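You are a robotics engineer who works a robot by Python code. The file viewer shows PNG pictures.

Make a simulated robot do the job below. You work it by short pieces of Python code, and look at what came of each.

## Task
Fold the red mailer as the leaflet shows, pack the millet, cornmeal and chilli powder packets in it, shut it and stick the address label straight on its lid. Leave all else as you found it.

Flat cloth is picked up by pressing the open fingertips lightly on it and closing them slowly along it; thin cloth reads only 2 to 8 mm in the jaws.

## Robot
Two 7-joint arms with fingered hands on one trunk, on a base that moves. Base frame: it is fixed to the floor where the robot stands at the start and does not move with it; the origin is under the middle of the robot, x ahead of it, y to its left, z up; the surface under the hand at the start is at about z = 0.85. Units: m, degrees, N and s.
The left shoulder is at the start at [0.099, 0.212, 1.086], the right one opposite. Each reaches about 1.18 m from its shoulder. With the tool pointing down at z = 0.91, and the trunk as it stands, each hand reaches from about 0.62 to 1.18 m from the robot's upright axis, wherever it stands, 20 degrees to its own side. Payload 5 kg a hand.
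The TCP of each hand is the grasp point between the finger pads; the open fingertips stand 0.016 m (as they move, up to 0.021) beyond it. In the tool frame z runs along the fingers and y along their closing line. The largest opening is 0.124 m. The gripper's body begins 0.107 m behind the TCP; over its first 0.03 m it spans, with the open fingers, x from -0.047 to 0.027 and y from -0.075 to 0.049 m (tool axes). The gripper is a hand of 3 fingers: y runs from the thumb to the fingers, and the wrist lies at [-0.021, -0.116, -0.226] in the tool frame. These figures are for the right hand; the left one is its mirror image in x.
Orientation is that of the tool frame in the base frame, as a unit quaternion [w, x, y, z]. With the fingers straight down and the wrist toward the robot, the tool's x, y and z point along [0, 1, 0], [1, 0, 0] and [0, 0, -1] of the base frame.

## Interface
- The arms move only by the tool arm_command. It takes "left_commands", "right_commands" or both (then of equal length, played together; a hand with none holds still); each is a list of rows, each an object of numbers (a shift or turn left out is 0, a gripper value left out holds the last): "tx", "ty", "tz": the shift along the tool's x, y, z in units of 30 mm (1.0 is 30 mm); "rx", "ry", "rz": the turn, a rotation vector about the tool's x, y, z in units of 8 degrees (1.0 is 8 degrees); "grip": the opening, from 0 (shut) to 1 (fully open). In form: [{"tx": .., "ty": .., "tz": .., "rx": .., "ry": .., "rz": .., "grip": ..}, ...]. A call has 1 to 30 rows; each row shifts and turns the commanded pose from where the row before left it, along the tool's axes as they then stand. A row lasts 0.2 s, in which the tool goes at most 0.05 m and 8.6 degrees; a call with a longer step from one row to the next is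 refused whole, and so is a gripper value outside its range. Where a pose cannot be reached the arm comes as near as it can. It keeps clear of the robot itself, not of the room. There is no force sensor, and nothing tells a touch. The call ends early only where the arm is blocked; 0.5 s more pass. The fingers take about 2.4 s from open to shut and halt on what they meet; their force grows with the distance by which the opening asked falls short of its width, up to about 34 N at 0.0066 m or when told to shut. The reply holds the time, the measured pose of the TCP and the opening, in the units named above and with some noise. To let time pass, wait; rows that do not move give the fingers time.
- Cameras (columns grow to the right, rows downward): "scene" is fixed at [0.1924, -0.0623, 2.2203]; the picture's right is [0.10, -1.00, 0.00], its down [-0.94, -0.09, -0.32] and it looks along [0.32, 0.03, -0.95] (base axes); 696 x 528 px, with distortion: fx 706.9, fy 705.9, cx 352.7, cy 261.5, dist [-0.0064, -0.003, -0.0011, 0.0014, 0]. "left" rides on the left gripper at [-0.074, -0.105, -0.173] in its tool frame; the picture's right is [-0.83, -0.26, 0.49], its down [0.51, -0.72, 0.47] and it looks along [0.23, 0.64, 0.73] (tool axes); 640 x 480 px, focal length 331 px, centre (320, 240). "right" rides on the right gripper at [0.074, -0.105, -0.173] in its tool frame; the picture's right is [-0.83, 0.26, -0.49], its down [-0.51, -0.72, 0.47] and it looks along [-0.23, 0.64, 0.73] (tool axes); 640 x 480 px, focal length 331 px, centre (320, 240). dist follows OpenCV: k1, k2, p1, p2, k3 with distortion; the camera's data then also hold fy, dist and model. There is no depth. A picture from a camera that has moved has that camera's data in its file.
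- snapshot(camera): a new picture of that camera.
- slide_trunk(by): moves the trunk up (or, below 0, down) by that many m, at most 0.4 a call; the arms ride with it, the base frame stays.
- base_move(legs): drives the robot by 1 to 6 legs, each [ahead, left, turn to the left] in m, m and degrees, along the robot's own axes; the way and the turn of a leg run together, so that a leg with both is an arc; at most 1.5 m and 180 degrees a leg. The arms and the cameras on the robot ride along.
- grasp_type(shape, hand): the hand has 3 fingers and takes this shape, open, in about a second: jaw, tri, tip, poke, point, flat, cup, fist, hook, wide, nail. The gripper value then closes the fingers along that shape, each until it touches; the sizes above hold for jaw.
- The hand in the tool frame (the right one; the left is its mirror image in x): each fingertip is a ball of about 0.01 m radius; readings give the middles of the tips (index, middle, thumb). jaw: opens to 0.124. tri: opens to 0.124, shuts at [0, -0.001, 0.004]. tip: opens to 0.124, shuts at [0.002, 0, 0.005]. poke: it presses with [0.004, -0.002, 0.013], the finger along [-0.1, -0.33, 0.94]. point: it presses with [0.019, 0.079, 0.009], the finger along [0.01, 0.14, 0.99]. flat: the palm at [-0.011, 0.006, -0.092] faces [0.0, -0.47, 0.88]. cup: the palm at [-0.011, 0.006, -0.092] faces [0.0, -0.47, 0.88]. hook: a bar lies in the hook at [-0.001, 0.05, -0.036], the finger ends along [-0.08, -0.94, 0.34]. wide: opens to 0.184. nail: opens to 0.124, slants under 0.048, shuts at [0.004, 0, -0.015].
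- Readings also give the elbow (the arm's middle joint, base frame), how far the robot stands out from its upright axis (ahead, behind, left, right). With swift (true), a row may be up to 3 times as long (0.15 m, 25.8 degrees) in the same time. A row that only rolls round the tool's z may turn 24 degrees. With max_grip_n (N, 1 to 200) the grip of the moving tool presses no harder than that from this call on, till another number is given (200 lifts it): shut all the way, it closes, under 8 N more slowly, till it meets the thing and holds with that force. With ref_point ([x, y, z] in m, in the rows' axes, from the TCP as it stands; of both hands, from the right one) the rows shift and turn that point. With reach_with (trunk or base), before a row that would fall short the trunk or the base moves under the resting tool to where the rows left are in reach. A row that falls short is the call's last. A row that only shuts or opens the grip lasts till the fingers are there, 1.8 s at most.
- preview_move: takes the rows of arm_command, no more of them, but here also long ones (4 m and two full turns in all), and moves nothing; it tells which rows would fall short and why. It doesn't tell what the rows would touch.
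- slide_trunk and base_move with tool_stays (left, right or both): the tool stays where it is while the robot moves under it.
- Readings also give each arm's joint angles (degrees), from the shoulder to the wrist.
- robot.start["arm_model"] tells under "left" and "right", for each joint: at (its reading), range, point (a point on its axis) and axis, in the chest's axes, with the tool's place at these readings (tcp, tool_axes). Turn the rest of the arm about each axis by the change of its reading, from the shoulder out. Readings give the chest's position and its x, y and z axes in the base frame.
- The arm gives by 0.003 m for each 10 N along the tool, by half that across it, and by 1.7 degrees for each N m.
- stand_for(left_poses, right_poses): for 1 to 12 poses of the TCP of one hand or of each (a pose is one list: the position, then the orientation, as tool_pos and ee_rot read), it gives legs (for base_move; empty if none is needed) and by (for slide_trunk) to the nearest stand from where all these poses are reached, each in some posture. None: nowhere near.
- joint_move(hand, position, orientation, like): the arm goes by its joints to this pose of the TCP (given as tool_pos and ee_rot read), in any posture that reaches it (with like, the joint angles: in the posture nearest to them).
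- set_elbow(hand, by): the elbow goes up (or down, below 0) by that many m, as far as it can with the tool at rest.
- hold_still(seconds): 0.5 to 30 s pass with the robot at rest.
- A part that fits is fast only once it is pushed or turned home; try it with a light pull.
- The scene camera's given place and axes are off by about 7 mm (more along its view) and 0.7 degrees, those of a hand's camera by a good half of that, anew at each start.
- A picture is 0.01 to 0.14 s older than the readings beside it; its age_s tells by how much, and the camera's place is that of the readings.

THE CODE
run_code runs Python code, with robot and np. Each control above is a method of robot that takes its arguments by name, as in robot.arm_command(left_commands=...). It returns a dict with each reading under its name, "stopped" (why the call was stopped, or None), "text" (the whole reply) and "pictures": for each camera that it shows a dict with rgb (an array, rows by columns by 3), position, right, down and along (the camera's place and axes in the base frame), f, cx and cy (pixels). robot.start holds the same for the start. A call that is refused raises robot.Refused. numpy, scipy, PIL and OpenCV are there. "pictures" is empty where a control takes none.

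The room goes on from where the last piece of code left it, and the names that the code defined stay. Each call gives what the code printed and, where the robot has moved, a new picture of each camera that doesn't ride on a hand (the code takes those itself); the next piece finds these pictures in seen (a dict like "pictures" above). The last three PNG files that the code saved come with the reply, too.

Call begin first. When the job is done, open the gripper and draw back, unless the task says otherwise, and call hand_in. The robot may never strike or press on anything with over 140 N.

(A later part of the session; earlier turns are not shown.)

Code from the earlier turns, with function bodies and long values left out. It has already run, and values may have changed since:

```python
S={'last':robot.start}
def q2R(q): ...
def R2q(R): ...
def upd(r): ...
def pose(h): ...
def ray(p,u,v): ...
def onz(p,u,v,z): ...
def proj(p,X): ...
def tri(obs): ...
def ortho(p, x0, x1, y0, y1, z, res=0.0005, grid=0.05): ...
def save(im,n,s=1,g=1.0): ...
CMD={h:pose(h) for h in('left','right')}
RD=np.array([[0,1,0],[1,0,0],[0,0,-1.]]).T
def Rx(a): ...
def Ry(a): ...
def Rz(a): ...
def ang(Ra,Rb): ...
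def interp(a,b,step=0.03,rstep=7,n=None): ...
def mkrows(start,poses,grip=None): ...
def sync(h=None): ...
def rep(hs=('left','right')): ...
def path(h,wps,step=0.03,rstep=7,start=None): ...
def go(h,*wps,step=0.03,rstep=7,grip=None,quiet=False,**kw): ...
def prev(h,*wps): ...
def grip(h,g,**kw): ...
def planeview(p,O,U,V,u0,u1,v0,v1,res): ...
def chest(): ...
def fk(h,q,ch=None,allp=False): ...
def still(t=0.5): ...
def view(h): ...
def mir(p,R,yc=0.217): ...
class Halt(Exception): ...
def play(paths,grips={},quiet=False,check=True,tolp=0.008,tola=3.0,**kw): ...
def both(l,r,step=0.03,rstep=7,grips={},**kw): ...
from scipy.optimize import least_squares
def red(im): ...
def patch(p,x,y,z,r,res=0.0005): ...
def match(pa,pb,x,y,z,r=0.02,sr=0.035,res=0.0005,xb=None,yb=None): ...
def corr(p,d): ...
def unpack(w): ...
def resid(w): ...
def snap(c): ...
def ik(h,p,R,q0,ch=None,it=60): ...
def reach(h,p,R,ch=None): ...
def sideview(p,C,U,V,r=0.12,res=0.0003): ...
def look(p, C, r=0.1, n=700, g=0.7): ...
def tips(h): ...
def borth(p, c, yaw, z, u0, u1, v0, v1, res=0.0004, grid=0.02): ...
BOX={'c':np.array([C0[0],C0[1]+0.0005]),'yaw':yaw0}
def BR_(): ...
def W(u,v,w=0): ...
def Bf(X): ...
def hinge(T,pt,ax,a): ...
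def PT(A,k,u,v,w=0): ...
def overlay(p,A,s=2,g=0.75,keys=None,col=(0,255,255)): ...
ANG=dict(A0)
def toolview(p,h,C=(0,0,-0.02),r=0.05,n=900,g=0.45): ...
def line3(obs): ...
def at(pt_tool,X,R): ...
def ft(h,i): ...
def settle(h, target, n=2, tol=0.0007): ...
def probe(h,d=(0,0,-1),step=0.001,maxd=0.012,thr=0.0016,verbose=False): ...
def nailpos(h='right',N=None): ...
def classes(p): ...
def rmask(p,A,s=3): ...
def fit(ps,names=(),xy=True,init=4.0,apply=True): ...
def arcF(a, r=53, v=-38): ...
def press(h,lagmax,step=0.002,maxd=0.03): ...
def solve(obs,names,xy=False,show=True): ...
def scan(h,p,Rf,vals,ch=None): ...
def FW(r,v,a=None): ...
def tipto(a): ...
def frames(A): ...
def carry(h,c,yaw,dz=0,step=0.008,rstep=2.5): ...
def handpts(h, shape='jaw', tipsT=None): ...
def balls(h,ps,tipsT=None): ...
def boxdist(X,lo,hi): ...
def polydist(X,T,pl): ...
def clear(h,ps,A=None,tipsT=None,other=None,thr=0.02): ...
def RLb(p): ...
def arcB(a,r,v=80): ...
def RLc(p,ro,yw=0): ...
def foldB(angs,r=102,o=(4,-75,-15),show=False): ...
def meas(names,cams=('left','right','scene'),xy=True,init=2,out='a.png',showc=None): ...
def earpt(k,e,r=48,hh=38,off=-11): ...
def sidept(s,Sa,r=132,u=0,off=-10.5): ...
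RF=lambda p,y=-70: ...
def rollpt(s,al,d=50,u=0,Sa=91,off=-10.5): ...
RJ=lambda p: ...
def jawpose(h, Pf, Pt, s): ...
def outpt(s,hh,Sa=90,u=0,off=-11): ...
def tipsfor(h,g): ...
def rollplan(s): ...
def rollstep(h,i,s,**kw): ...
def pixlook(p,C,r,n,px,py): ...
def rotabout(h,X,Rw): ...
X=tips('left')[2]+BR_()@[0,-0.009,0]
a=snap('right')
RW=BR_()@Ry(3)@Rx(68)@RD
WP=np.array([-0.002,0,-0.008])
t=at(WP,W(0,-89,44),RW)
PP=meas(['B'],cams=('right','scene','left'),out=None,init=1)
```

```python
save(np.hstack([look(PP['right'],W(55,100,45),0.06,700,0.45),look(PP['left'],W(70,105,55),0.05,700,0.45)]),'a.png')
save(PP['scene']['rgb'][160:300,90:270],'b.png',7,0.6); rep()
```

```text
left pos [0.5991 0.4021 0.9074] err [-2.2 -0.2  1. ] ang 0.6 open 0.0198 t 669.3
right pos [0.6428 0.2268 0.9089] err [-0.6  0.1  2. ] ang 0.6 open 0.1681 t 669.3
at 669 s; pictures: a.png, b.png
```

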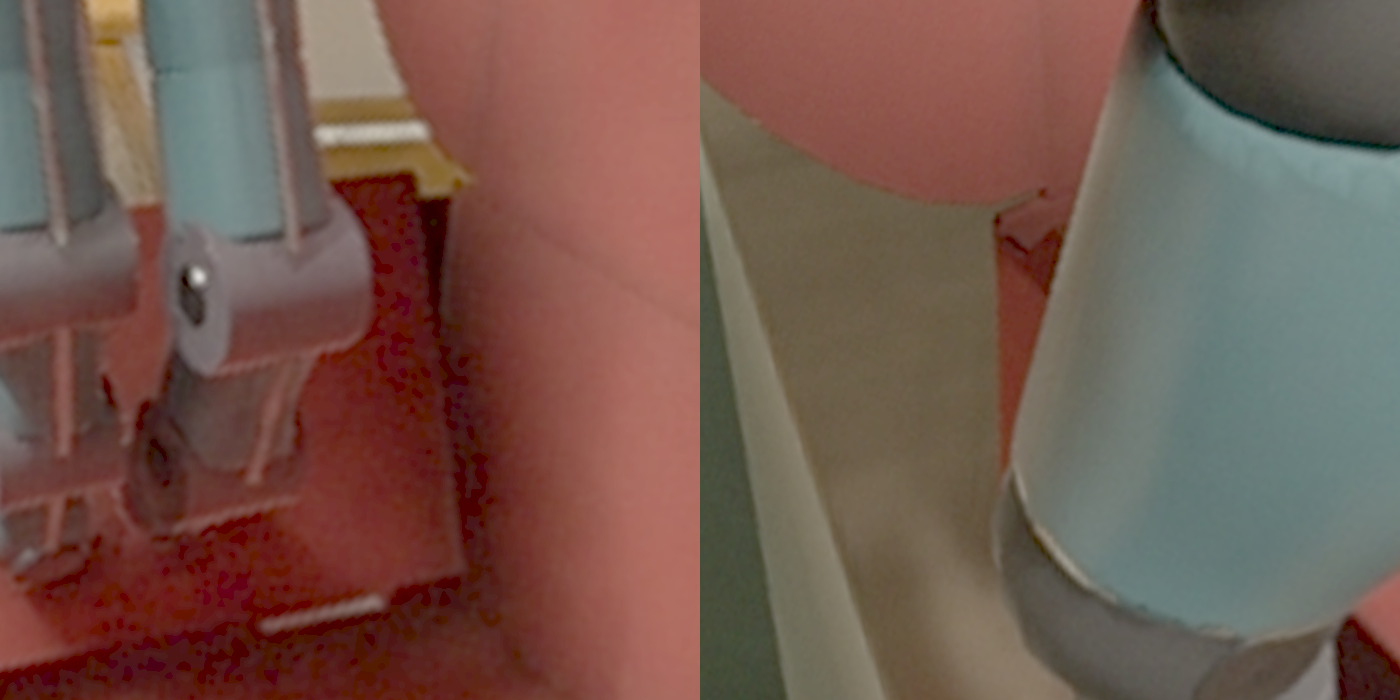

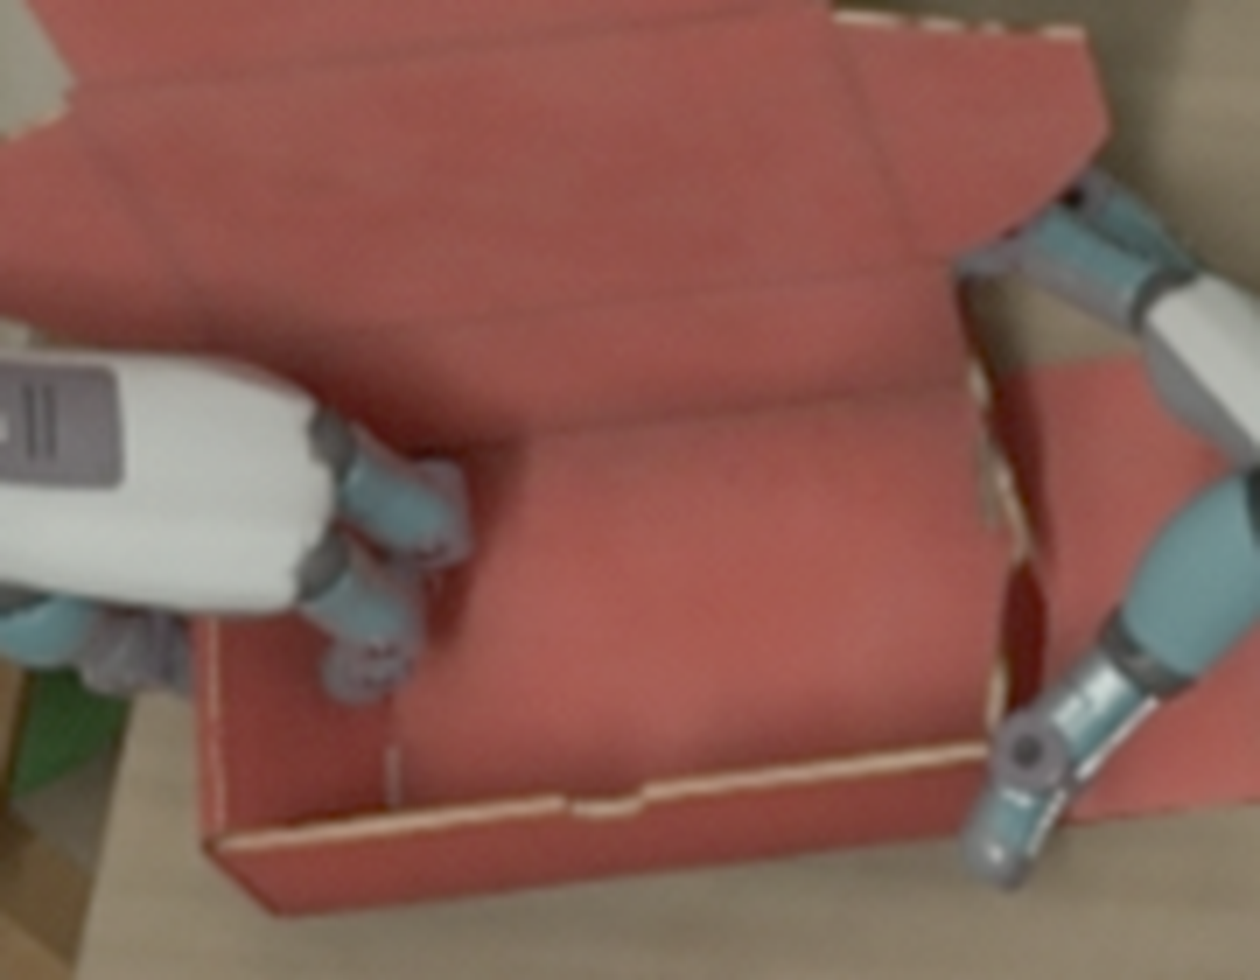

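```python
grip('right',0.81,max_grip_n=12); still(); print(Bf(tips('right')).round(1).tolist())
PP=meas(['B'],cams=('right','scene','left'),out=None,init=1)
grip('left',0.3); still(); a=snap('right'); print(Bf(tips('left')).round(1).tolist())
save(np.hstack([look(PP['right'],W(0,90,35),0.09,700,0.5),look(a,W(0,90,35),0.09,700,0.5)]),'a.png')
save(overlay(snap('left'),ANG,2,0.6),'b.png')
```

```text
right opening 0.1681 [[0.0075, 0.0888, -0.0096], [-0.0162, 0.0919, -0.0089], [-0.0004, -0.0917, -0.011]]
[[89.7, -80.6, 50.8], [92.1, -88.7, 28.4], [-90.4, -94.5, 53.5]]
box [0.6258 0.306 ] yaw 12.22 {'B': 84.2}
left opening 0.036 [[-0.0081, 0.0283, 0.0045], [0.0143, 0.0282, 0.0053], [-0.0003, -0.0303, 0.0051]]
[[-11.6, 69.4, 37.8], [11.0, 71.4, 37.4], [-7.2, 127.3, 38.7]]
at 672 s; pictures: scene, a.png, b.png
```

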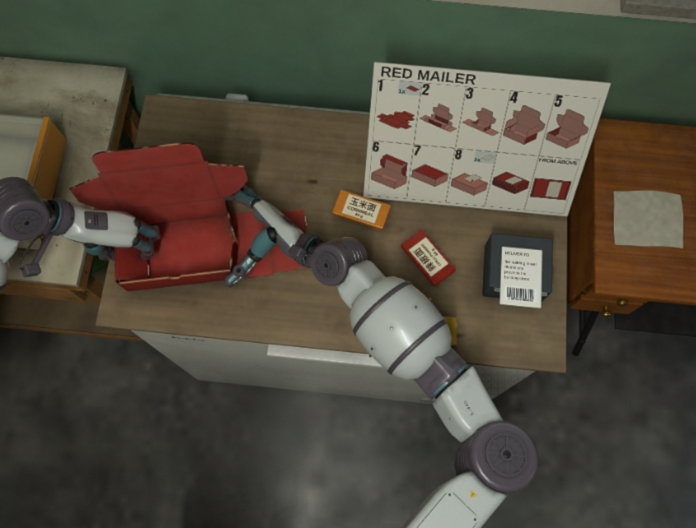

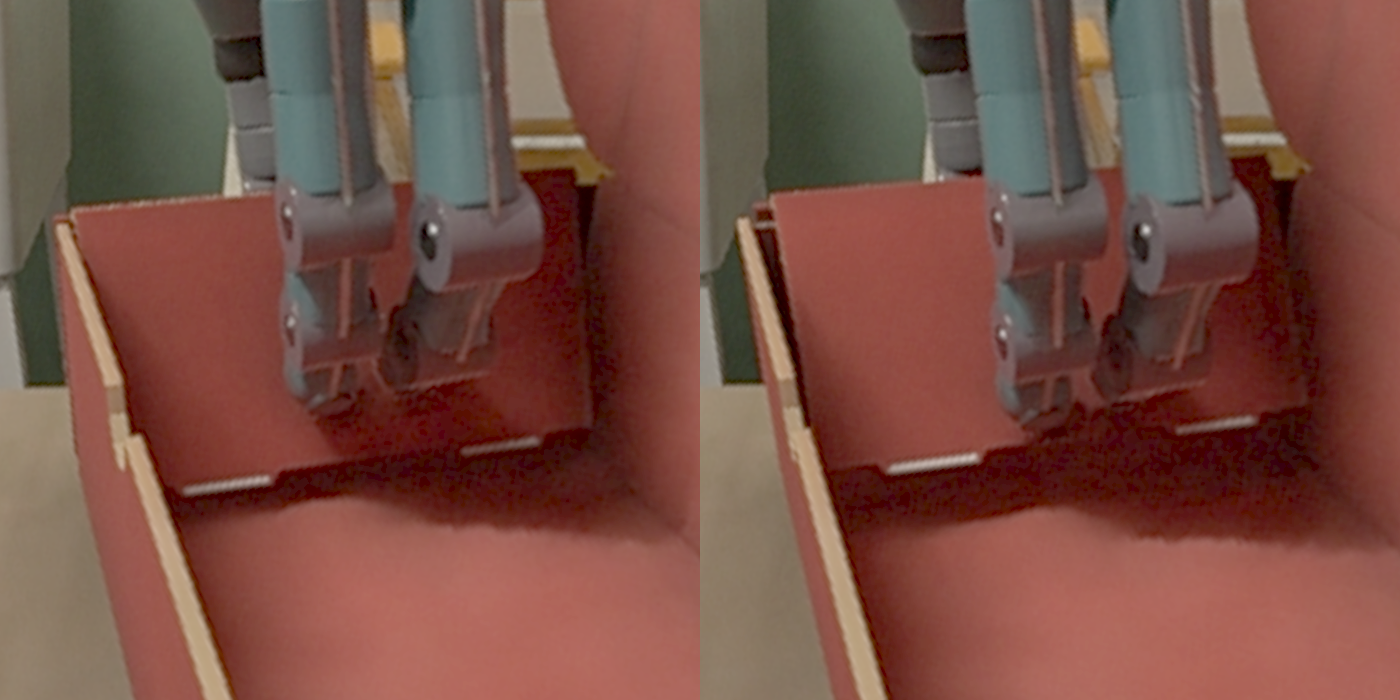

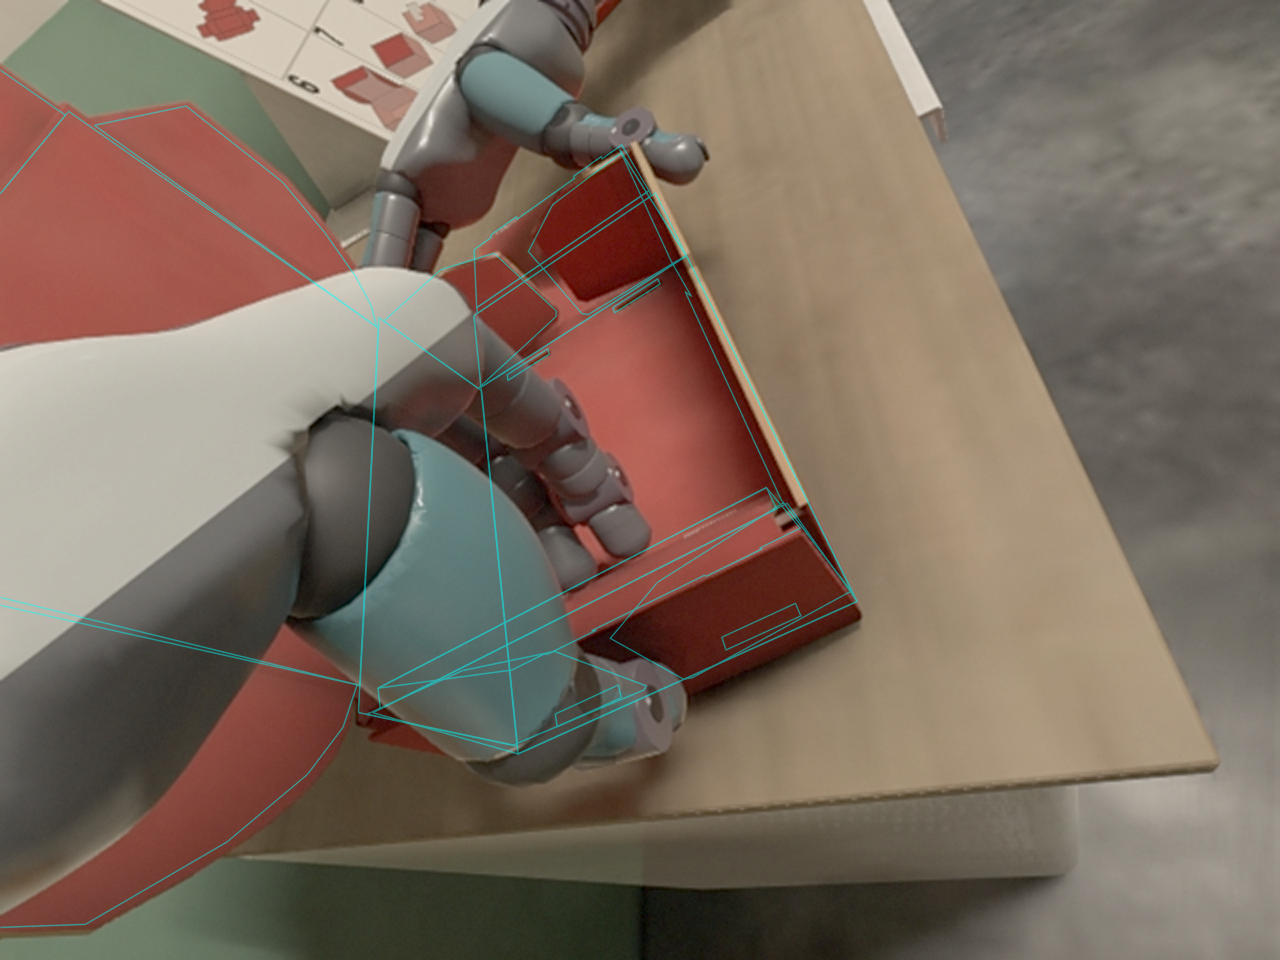

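```python
grip('right',1.0); go('right',CMD['right'][0]+BR_()@[0,-0.08,0.025],step=0.012)
go('right',(W(-20,-200,140),BR_()@Rz(30)@Rx(35)@RD)); upd(robot.grasp_type(shape='poke',hand='right'))
go('right',(W(-60,-110,120),BR_()@Rz(55)@Ry(10)@RD)); still(); sync('right')
ANG['F']=84; ANG['Sl']=85; ANG['Ml']=75; ANG['Il']=75
l=snap('left'); a=snap('right'); save(overlay(a,ANG,2,0.6),'a.png'); save(overlay(l,ANG,2,0.6),'b.png')
```

```text
right opening 0.1838 [[0.0077, 0.1004, -0.019], [-0.0163, 0.1011, -0.0179], [-0.0002, -0.103, -0.0205]]
right pos [0.6584 0.1515 0.934 ] err [-1.9  3.   2.1] ang 0.6 open 0.1836 t 675.2
right pos [0.6488 0.1063 1.0056] err [ 0.2 -0.   1.6] ang 0.3 open 0.1836 t 677.2
right pos [0.5899 0.1863 0.9838] err [-0.5  0.5 -0.2] ang 0.4 open 0.0 t 680.8
at 681 s; pictures: scene, a.png, b.png
```

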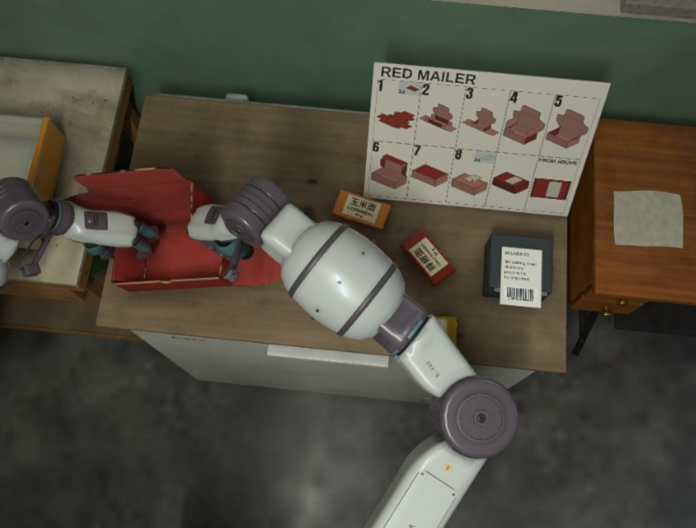

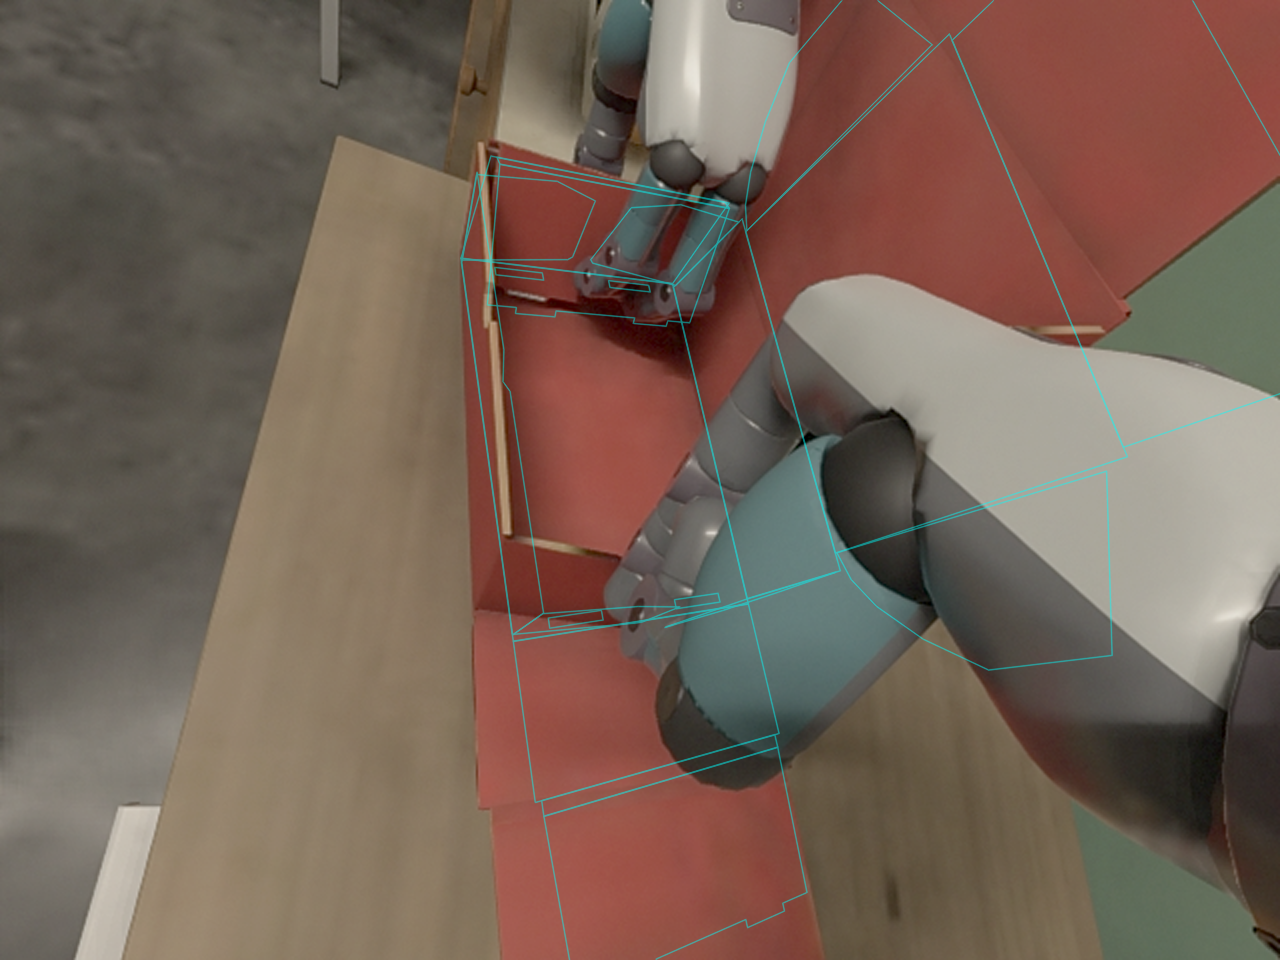

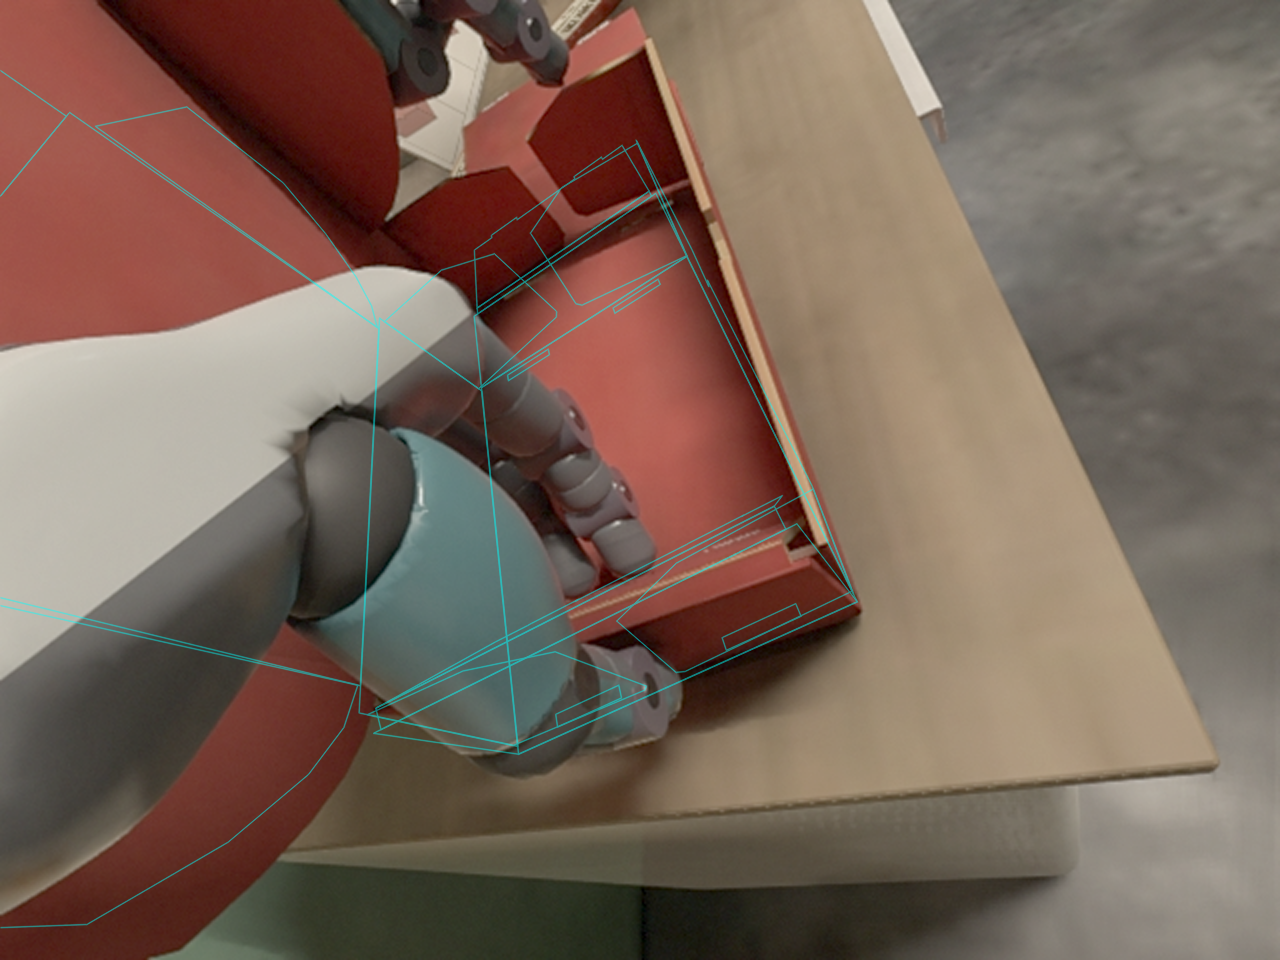

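```python
ps=snap('scene'); pl=snap('left'); pr=snap('right')
from PIL import Image
def sv(p,name,s=2,crop=None):
    im=p['rgb']
    if crop: im=im[crop[1]:crop[3],crop[0]:crop[2]]
    I=Image.fromarray(np.asarray(im).astype(np.uint8)); I=I.resize((int(I.width*s),int(I.height*s)),Image.LANCZOS); I.save(name)
sv(ps,'s.png',2); sv(pl,'l.png',2); sv(pr,'r.png',2)
print(pose('left')); print(pose('right')); print(BOX,ANG)
```

```text
(array([0.6   , 0.4008, 0.9063]), array([[ 0.9641,  0.2656, -0.0029],
       [ 0.2656, -0.9641, -0.0085],
       [-0.005 ,  0.0074, -1.    ]]))
(array([0.5917, 0.1867, 0.9835]), array([[-0.9249,  0.3746, -0.0657],
       [ 0.3803,  0.9113, -0.1577],
       [ 0.0008, -0.1708, -0.9853]]))
{'c': array([0.6258, 0.306 ]), 'yaw': np.float64(12.224999999999998)} {'F': 84, 'B': np.float64(84.25), 'L': 0, 'T': 0, 'FEl': 86, 'FEr': 86, 'BEl': 86, 'BEr': 82, 'Sl': 85, 'Sr': 0, 'Ml': 75, 'Mr': 0, 'Il': 75, 'Ir': 0, 'Dl': 0, 'Dr': 0, 'P': 0}
at 681 s; pictures: s.png, l.png, r.png
```

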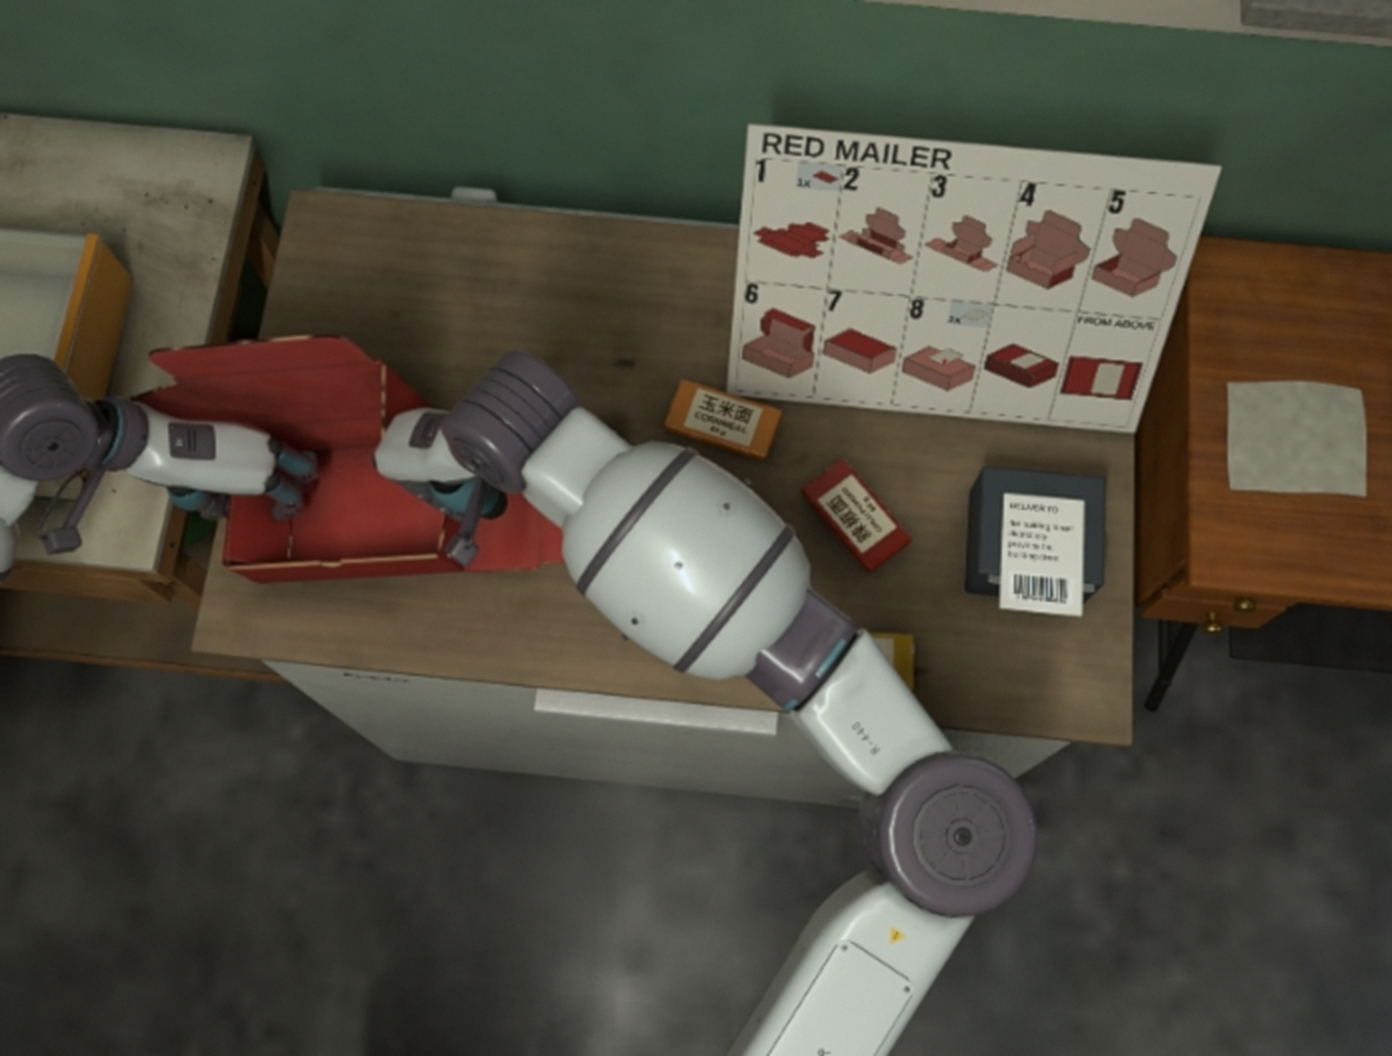

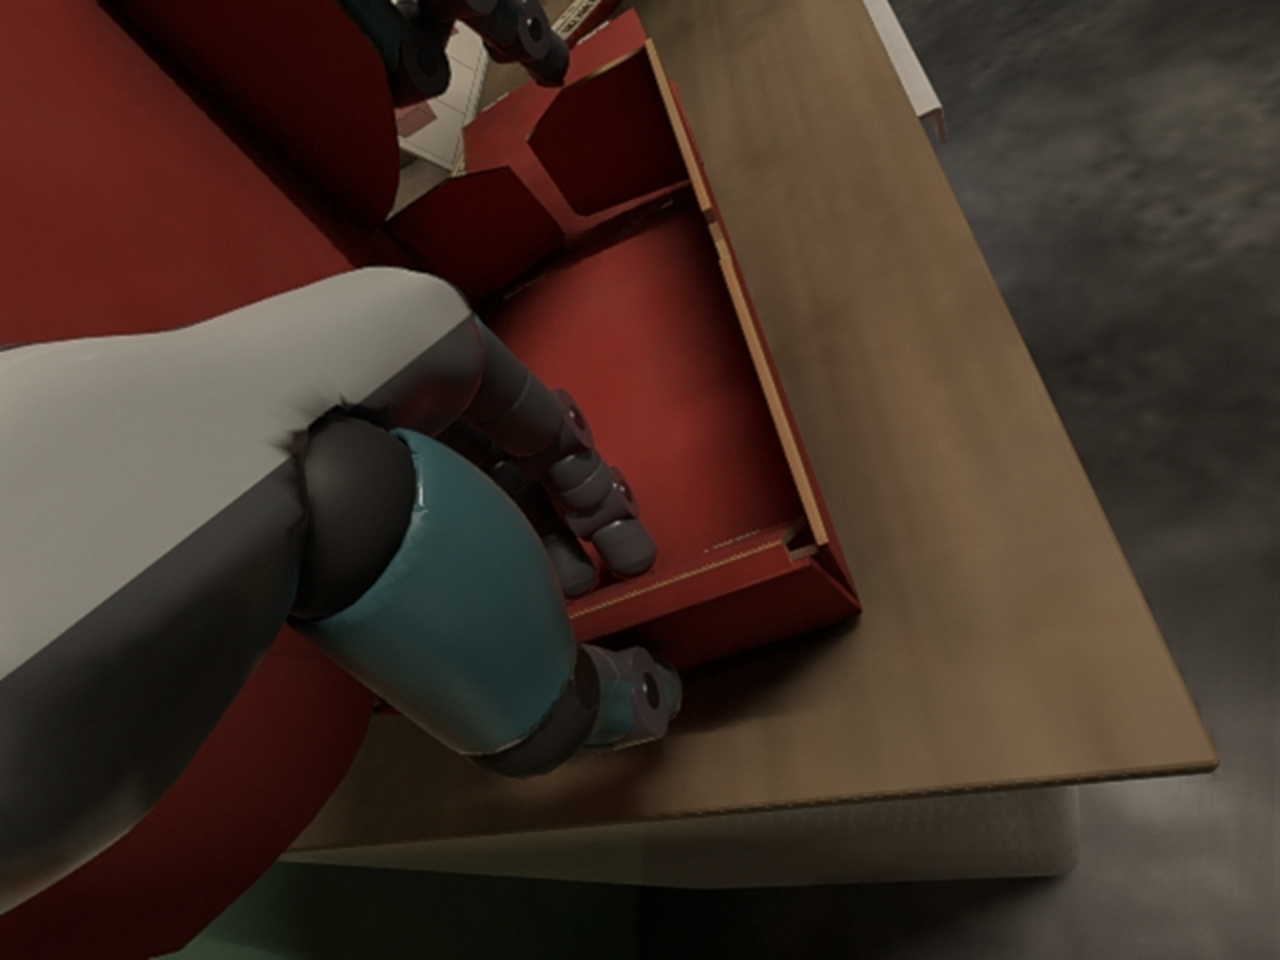

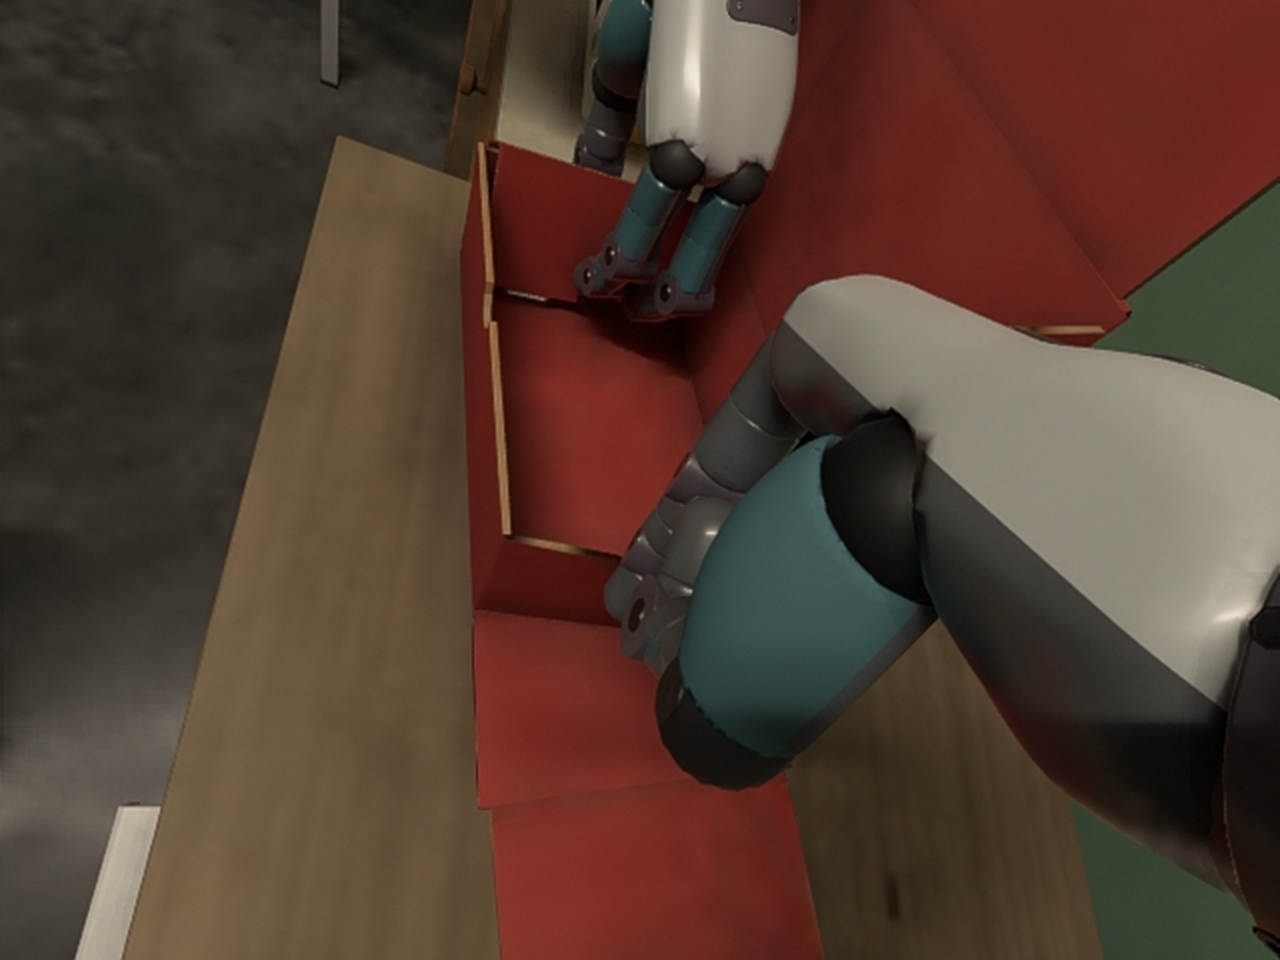

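```python
from scipy.spatial.transform import Rotation as Rot
def solve6(obs,names,apply=False):
    A=dict(ANG)
    def pts(x):
        for j,n in enumerate(names): A[n]=x[6+j]
        T=frames(A); Rb=Rz(BOX['yaw']+x[5])@Ry(x[4])@Rx(x[3]); c=W(0,0)+x[:3]/1000
        return [c+Rb@((T[k]@np.array([uv[0],uv[1],0,1.]))[:3]/1000) for p,k,uv,px in obs]
    def f(x): return np.concatenate([proj(o[0],X)[0]-np.array(o[3]) for o,X in zip(obs,pts(x))])
    s=least_squares(f,np.array([0.]*6+[float(ANG[n]) for n in names])); x=s.x; r=f(x)
    print('c',W(0,0)+x[:3]/1000,'roll %.1f pitch %.1f yaw %.1f'%(x[3],x[4],BOX['yaw']+x[5]),{n:round(A[n],1) for n in names},'res',r.round(1))
    return x
h=lambda a,b:(a/2-0.25,b/2-0.25)
obs=[(pr,'F',(-139.5,-104.5),h(507,533)),(pr,'base',(-70,-107.5),h(475,609)),(pr,'F',(-139.5,104.5),h(481,146)),(pr,'Sr',(-70,-179),h(481,807)),
(pl,'F',(-139.5,104.5),h(822,543)),(pl,'base',(-70,107.5),h(860,610)),(pl,'F',(-139.5,-104.5),h(649,40)),
(ps,'F',(-139.5,104.5),h(224,567)),(ps,'base',(-70,107.5),h(250,581))]
x=solve6(obs,['F'])
del h
```

```text
c [0.6123 0.2996 0.8764] roll -10.4 pitch 7.7 yaw 3.5 {'F': np.float64(78.0)} res [-0.5  0.2 -0.4  2.4  0.1 -2.9  0.  -0.8  0.   0.8 -0.3  0.6 -0.8  0.1  0.8  0.6  3.9  0.8]
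at 681 s; pictures: none, as the robot has not moved
```

```python
sync('right'); p,R=CMD['right']
go('right',p+[-0.03,-0.04,0.0],step=0.005)
still(0.6)
go('right',p+[-0.04,-0.09,0.02],step=0.01)
ps=snap('scene'); pl=snap('left'); pr=snap('right')
sv(ps,'s.png',2); sv(pl,'l.png',2); sv(pr,'r.png',2)
```

```text
right pos [0.5608 0.1454 0.9832] err [-0.9 -1.3 -0.3] ang 0.1 open 0.0 t 683.9
right pos [0.549  0.0942 1.0036] err [-2.7 -2.5  0.1] ang 0.1 open 0.0 t 686.1
at 686 s; pictures: scene, s.png, l.png, r.png
```

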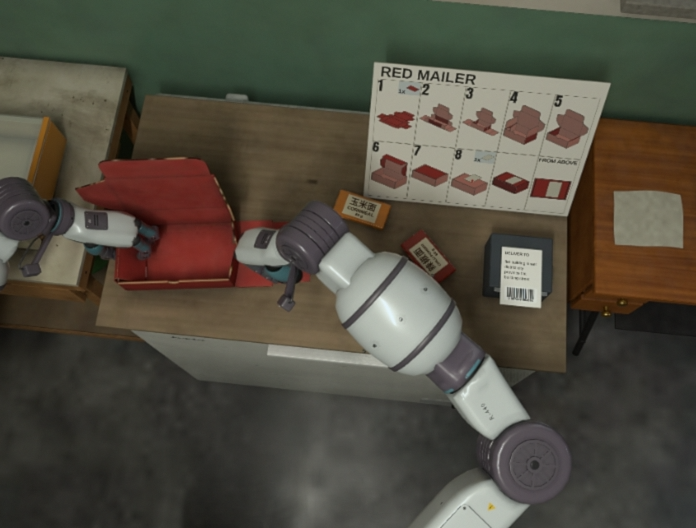

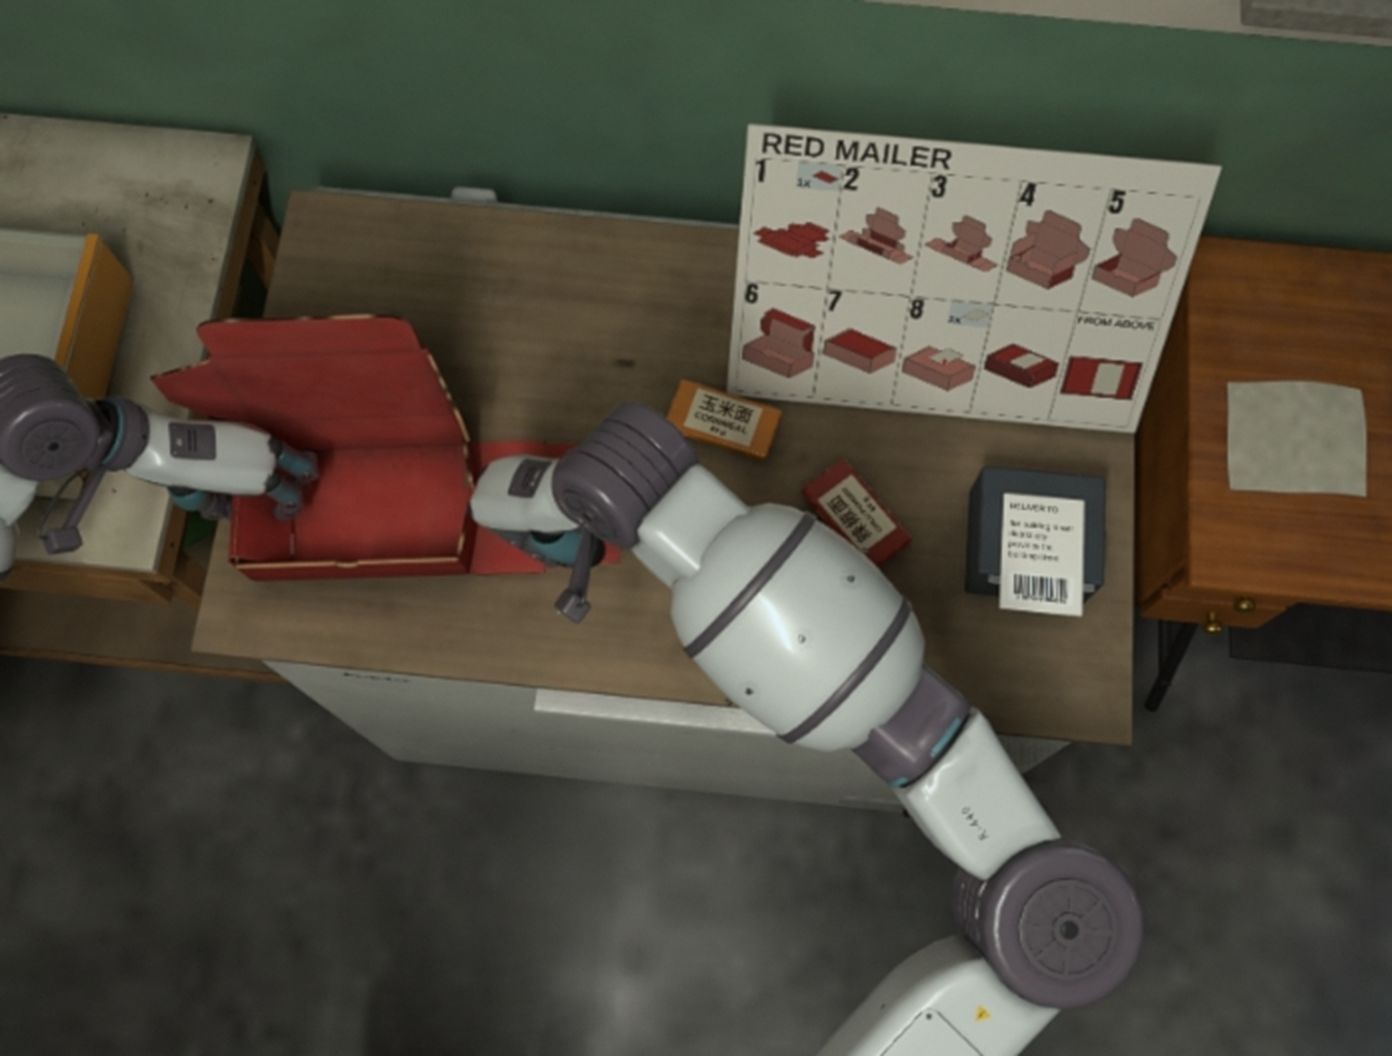

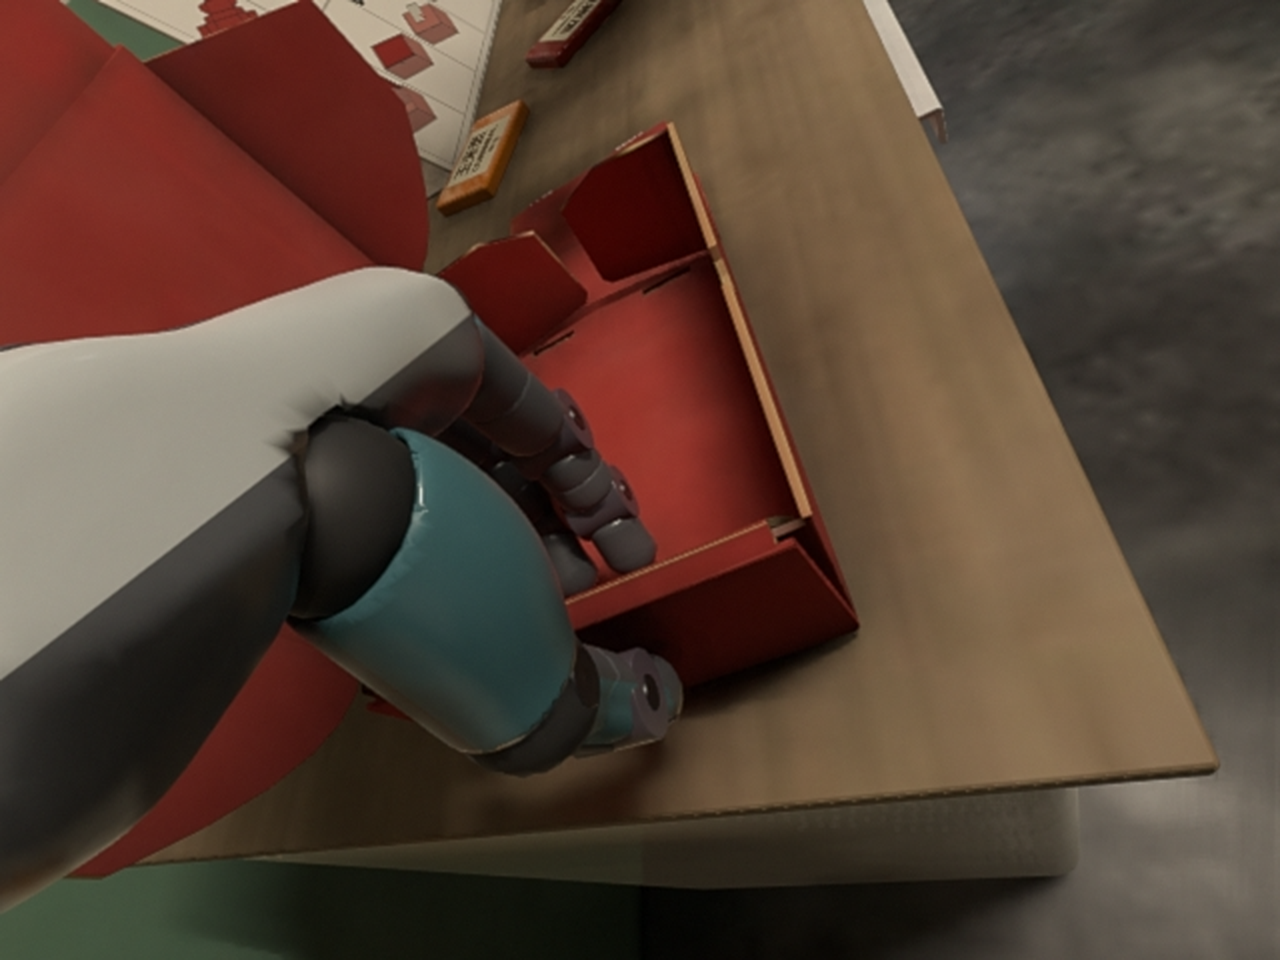

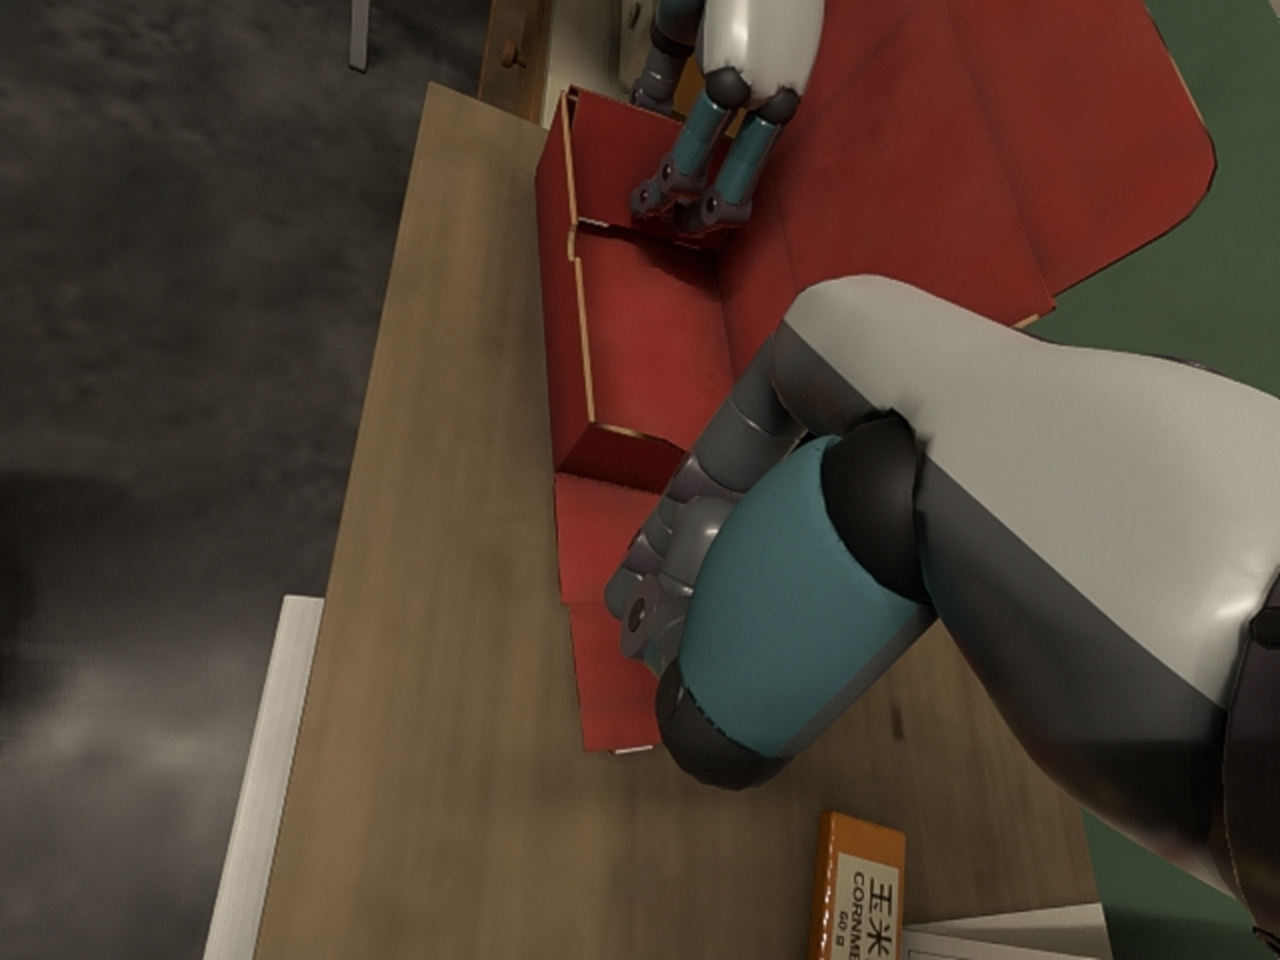

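```python
hh=lambda a,b:(a/2-0.25,b/2-0.25)
obs=[(pr,'F',(-139.5,-104.5),hh(591,421)),(pr,'base',(-70,-107.5),hh(555,470)),(pr,'F',(-139.5,104.5),hh(564,92)),(pr,'Sr',(-70,-179),hh(562,603)),(pr,'Ir',(-64,-255.5),hh(584,750)),(pr,'base',(-70,107.5),hh(535,176)),
(pl,'F',(-139.5,104.5),hh(806,517)),(pl,'base',(-70,107.5),hh(858,627)),(pl,'F',(-139.5,-104.5),hh(670,123)),(pl,'L',(273.5,-95.5),hh(119,46)),(pr,'L',(273.5,-95.5),hh(1055,308)),(pl,'Dr',(246,-159),hh(307,0)),(pl,'Sl',(-70,179),hh(794,538))]
x=solve6(obs,['F','B','Dr','Sl'])
solve(obs,['F','B','Dr','Sl'],xy=True)
ANG['Ml']=85; ANG['Il']=85
save(overlay(pr,ANG,2),'r.png'); save(overlay(pl,ANG,2),'l.png')
save(look(pr,W(0,100,30),0.08,900,0.6),'a.png')
```

```text
c [0.6175 0.307  0.8659] roll 0.6 pitch -0.5 yaw 6.9 {'F': np.float64(86.0), 'B': np.float64(87.3), 'Dr': np.float64(54.0), 'Sl': np.float64(87.9)} res [ 0.   0.3 -0.3  2.7 -0.4 -1.1  0.2 -0.9 -0.4  1.3  0.1 -1.4  0.4 -0.3  0.4 -0.1 -0.2  2.4  0.3  1.3 -1.5 -0.3 -1.3 -2.8 -1.2  0.4]
{'F': 85.8, 'B': 87.6, 'Dr': 54.5, 'Sl': 88.8} [0.6174 0.3059] 6.8 res [-0.1  0.7 -0.7  3.6 -0.8  0.8 -0.1 -0.1 -0.5  2.4 -0.4  0.4  1.   1.6  0.8 -0.3 -0.   2.4  1.9  4.2 -3.3  0.  -0.4 -1.1 -1.6  0.5]
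at 686 s; pictures: r.png, l.png, a.png
```

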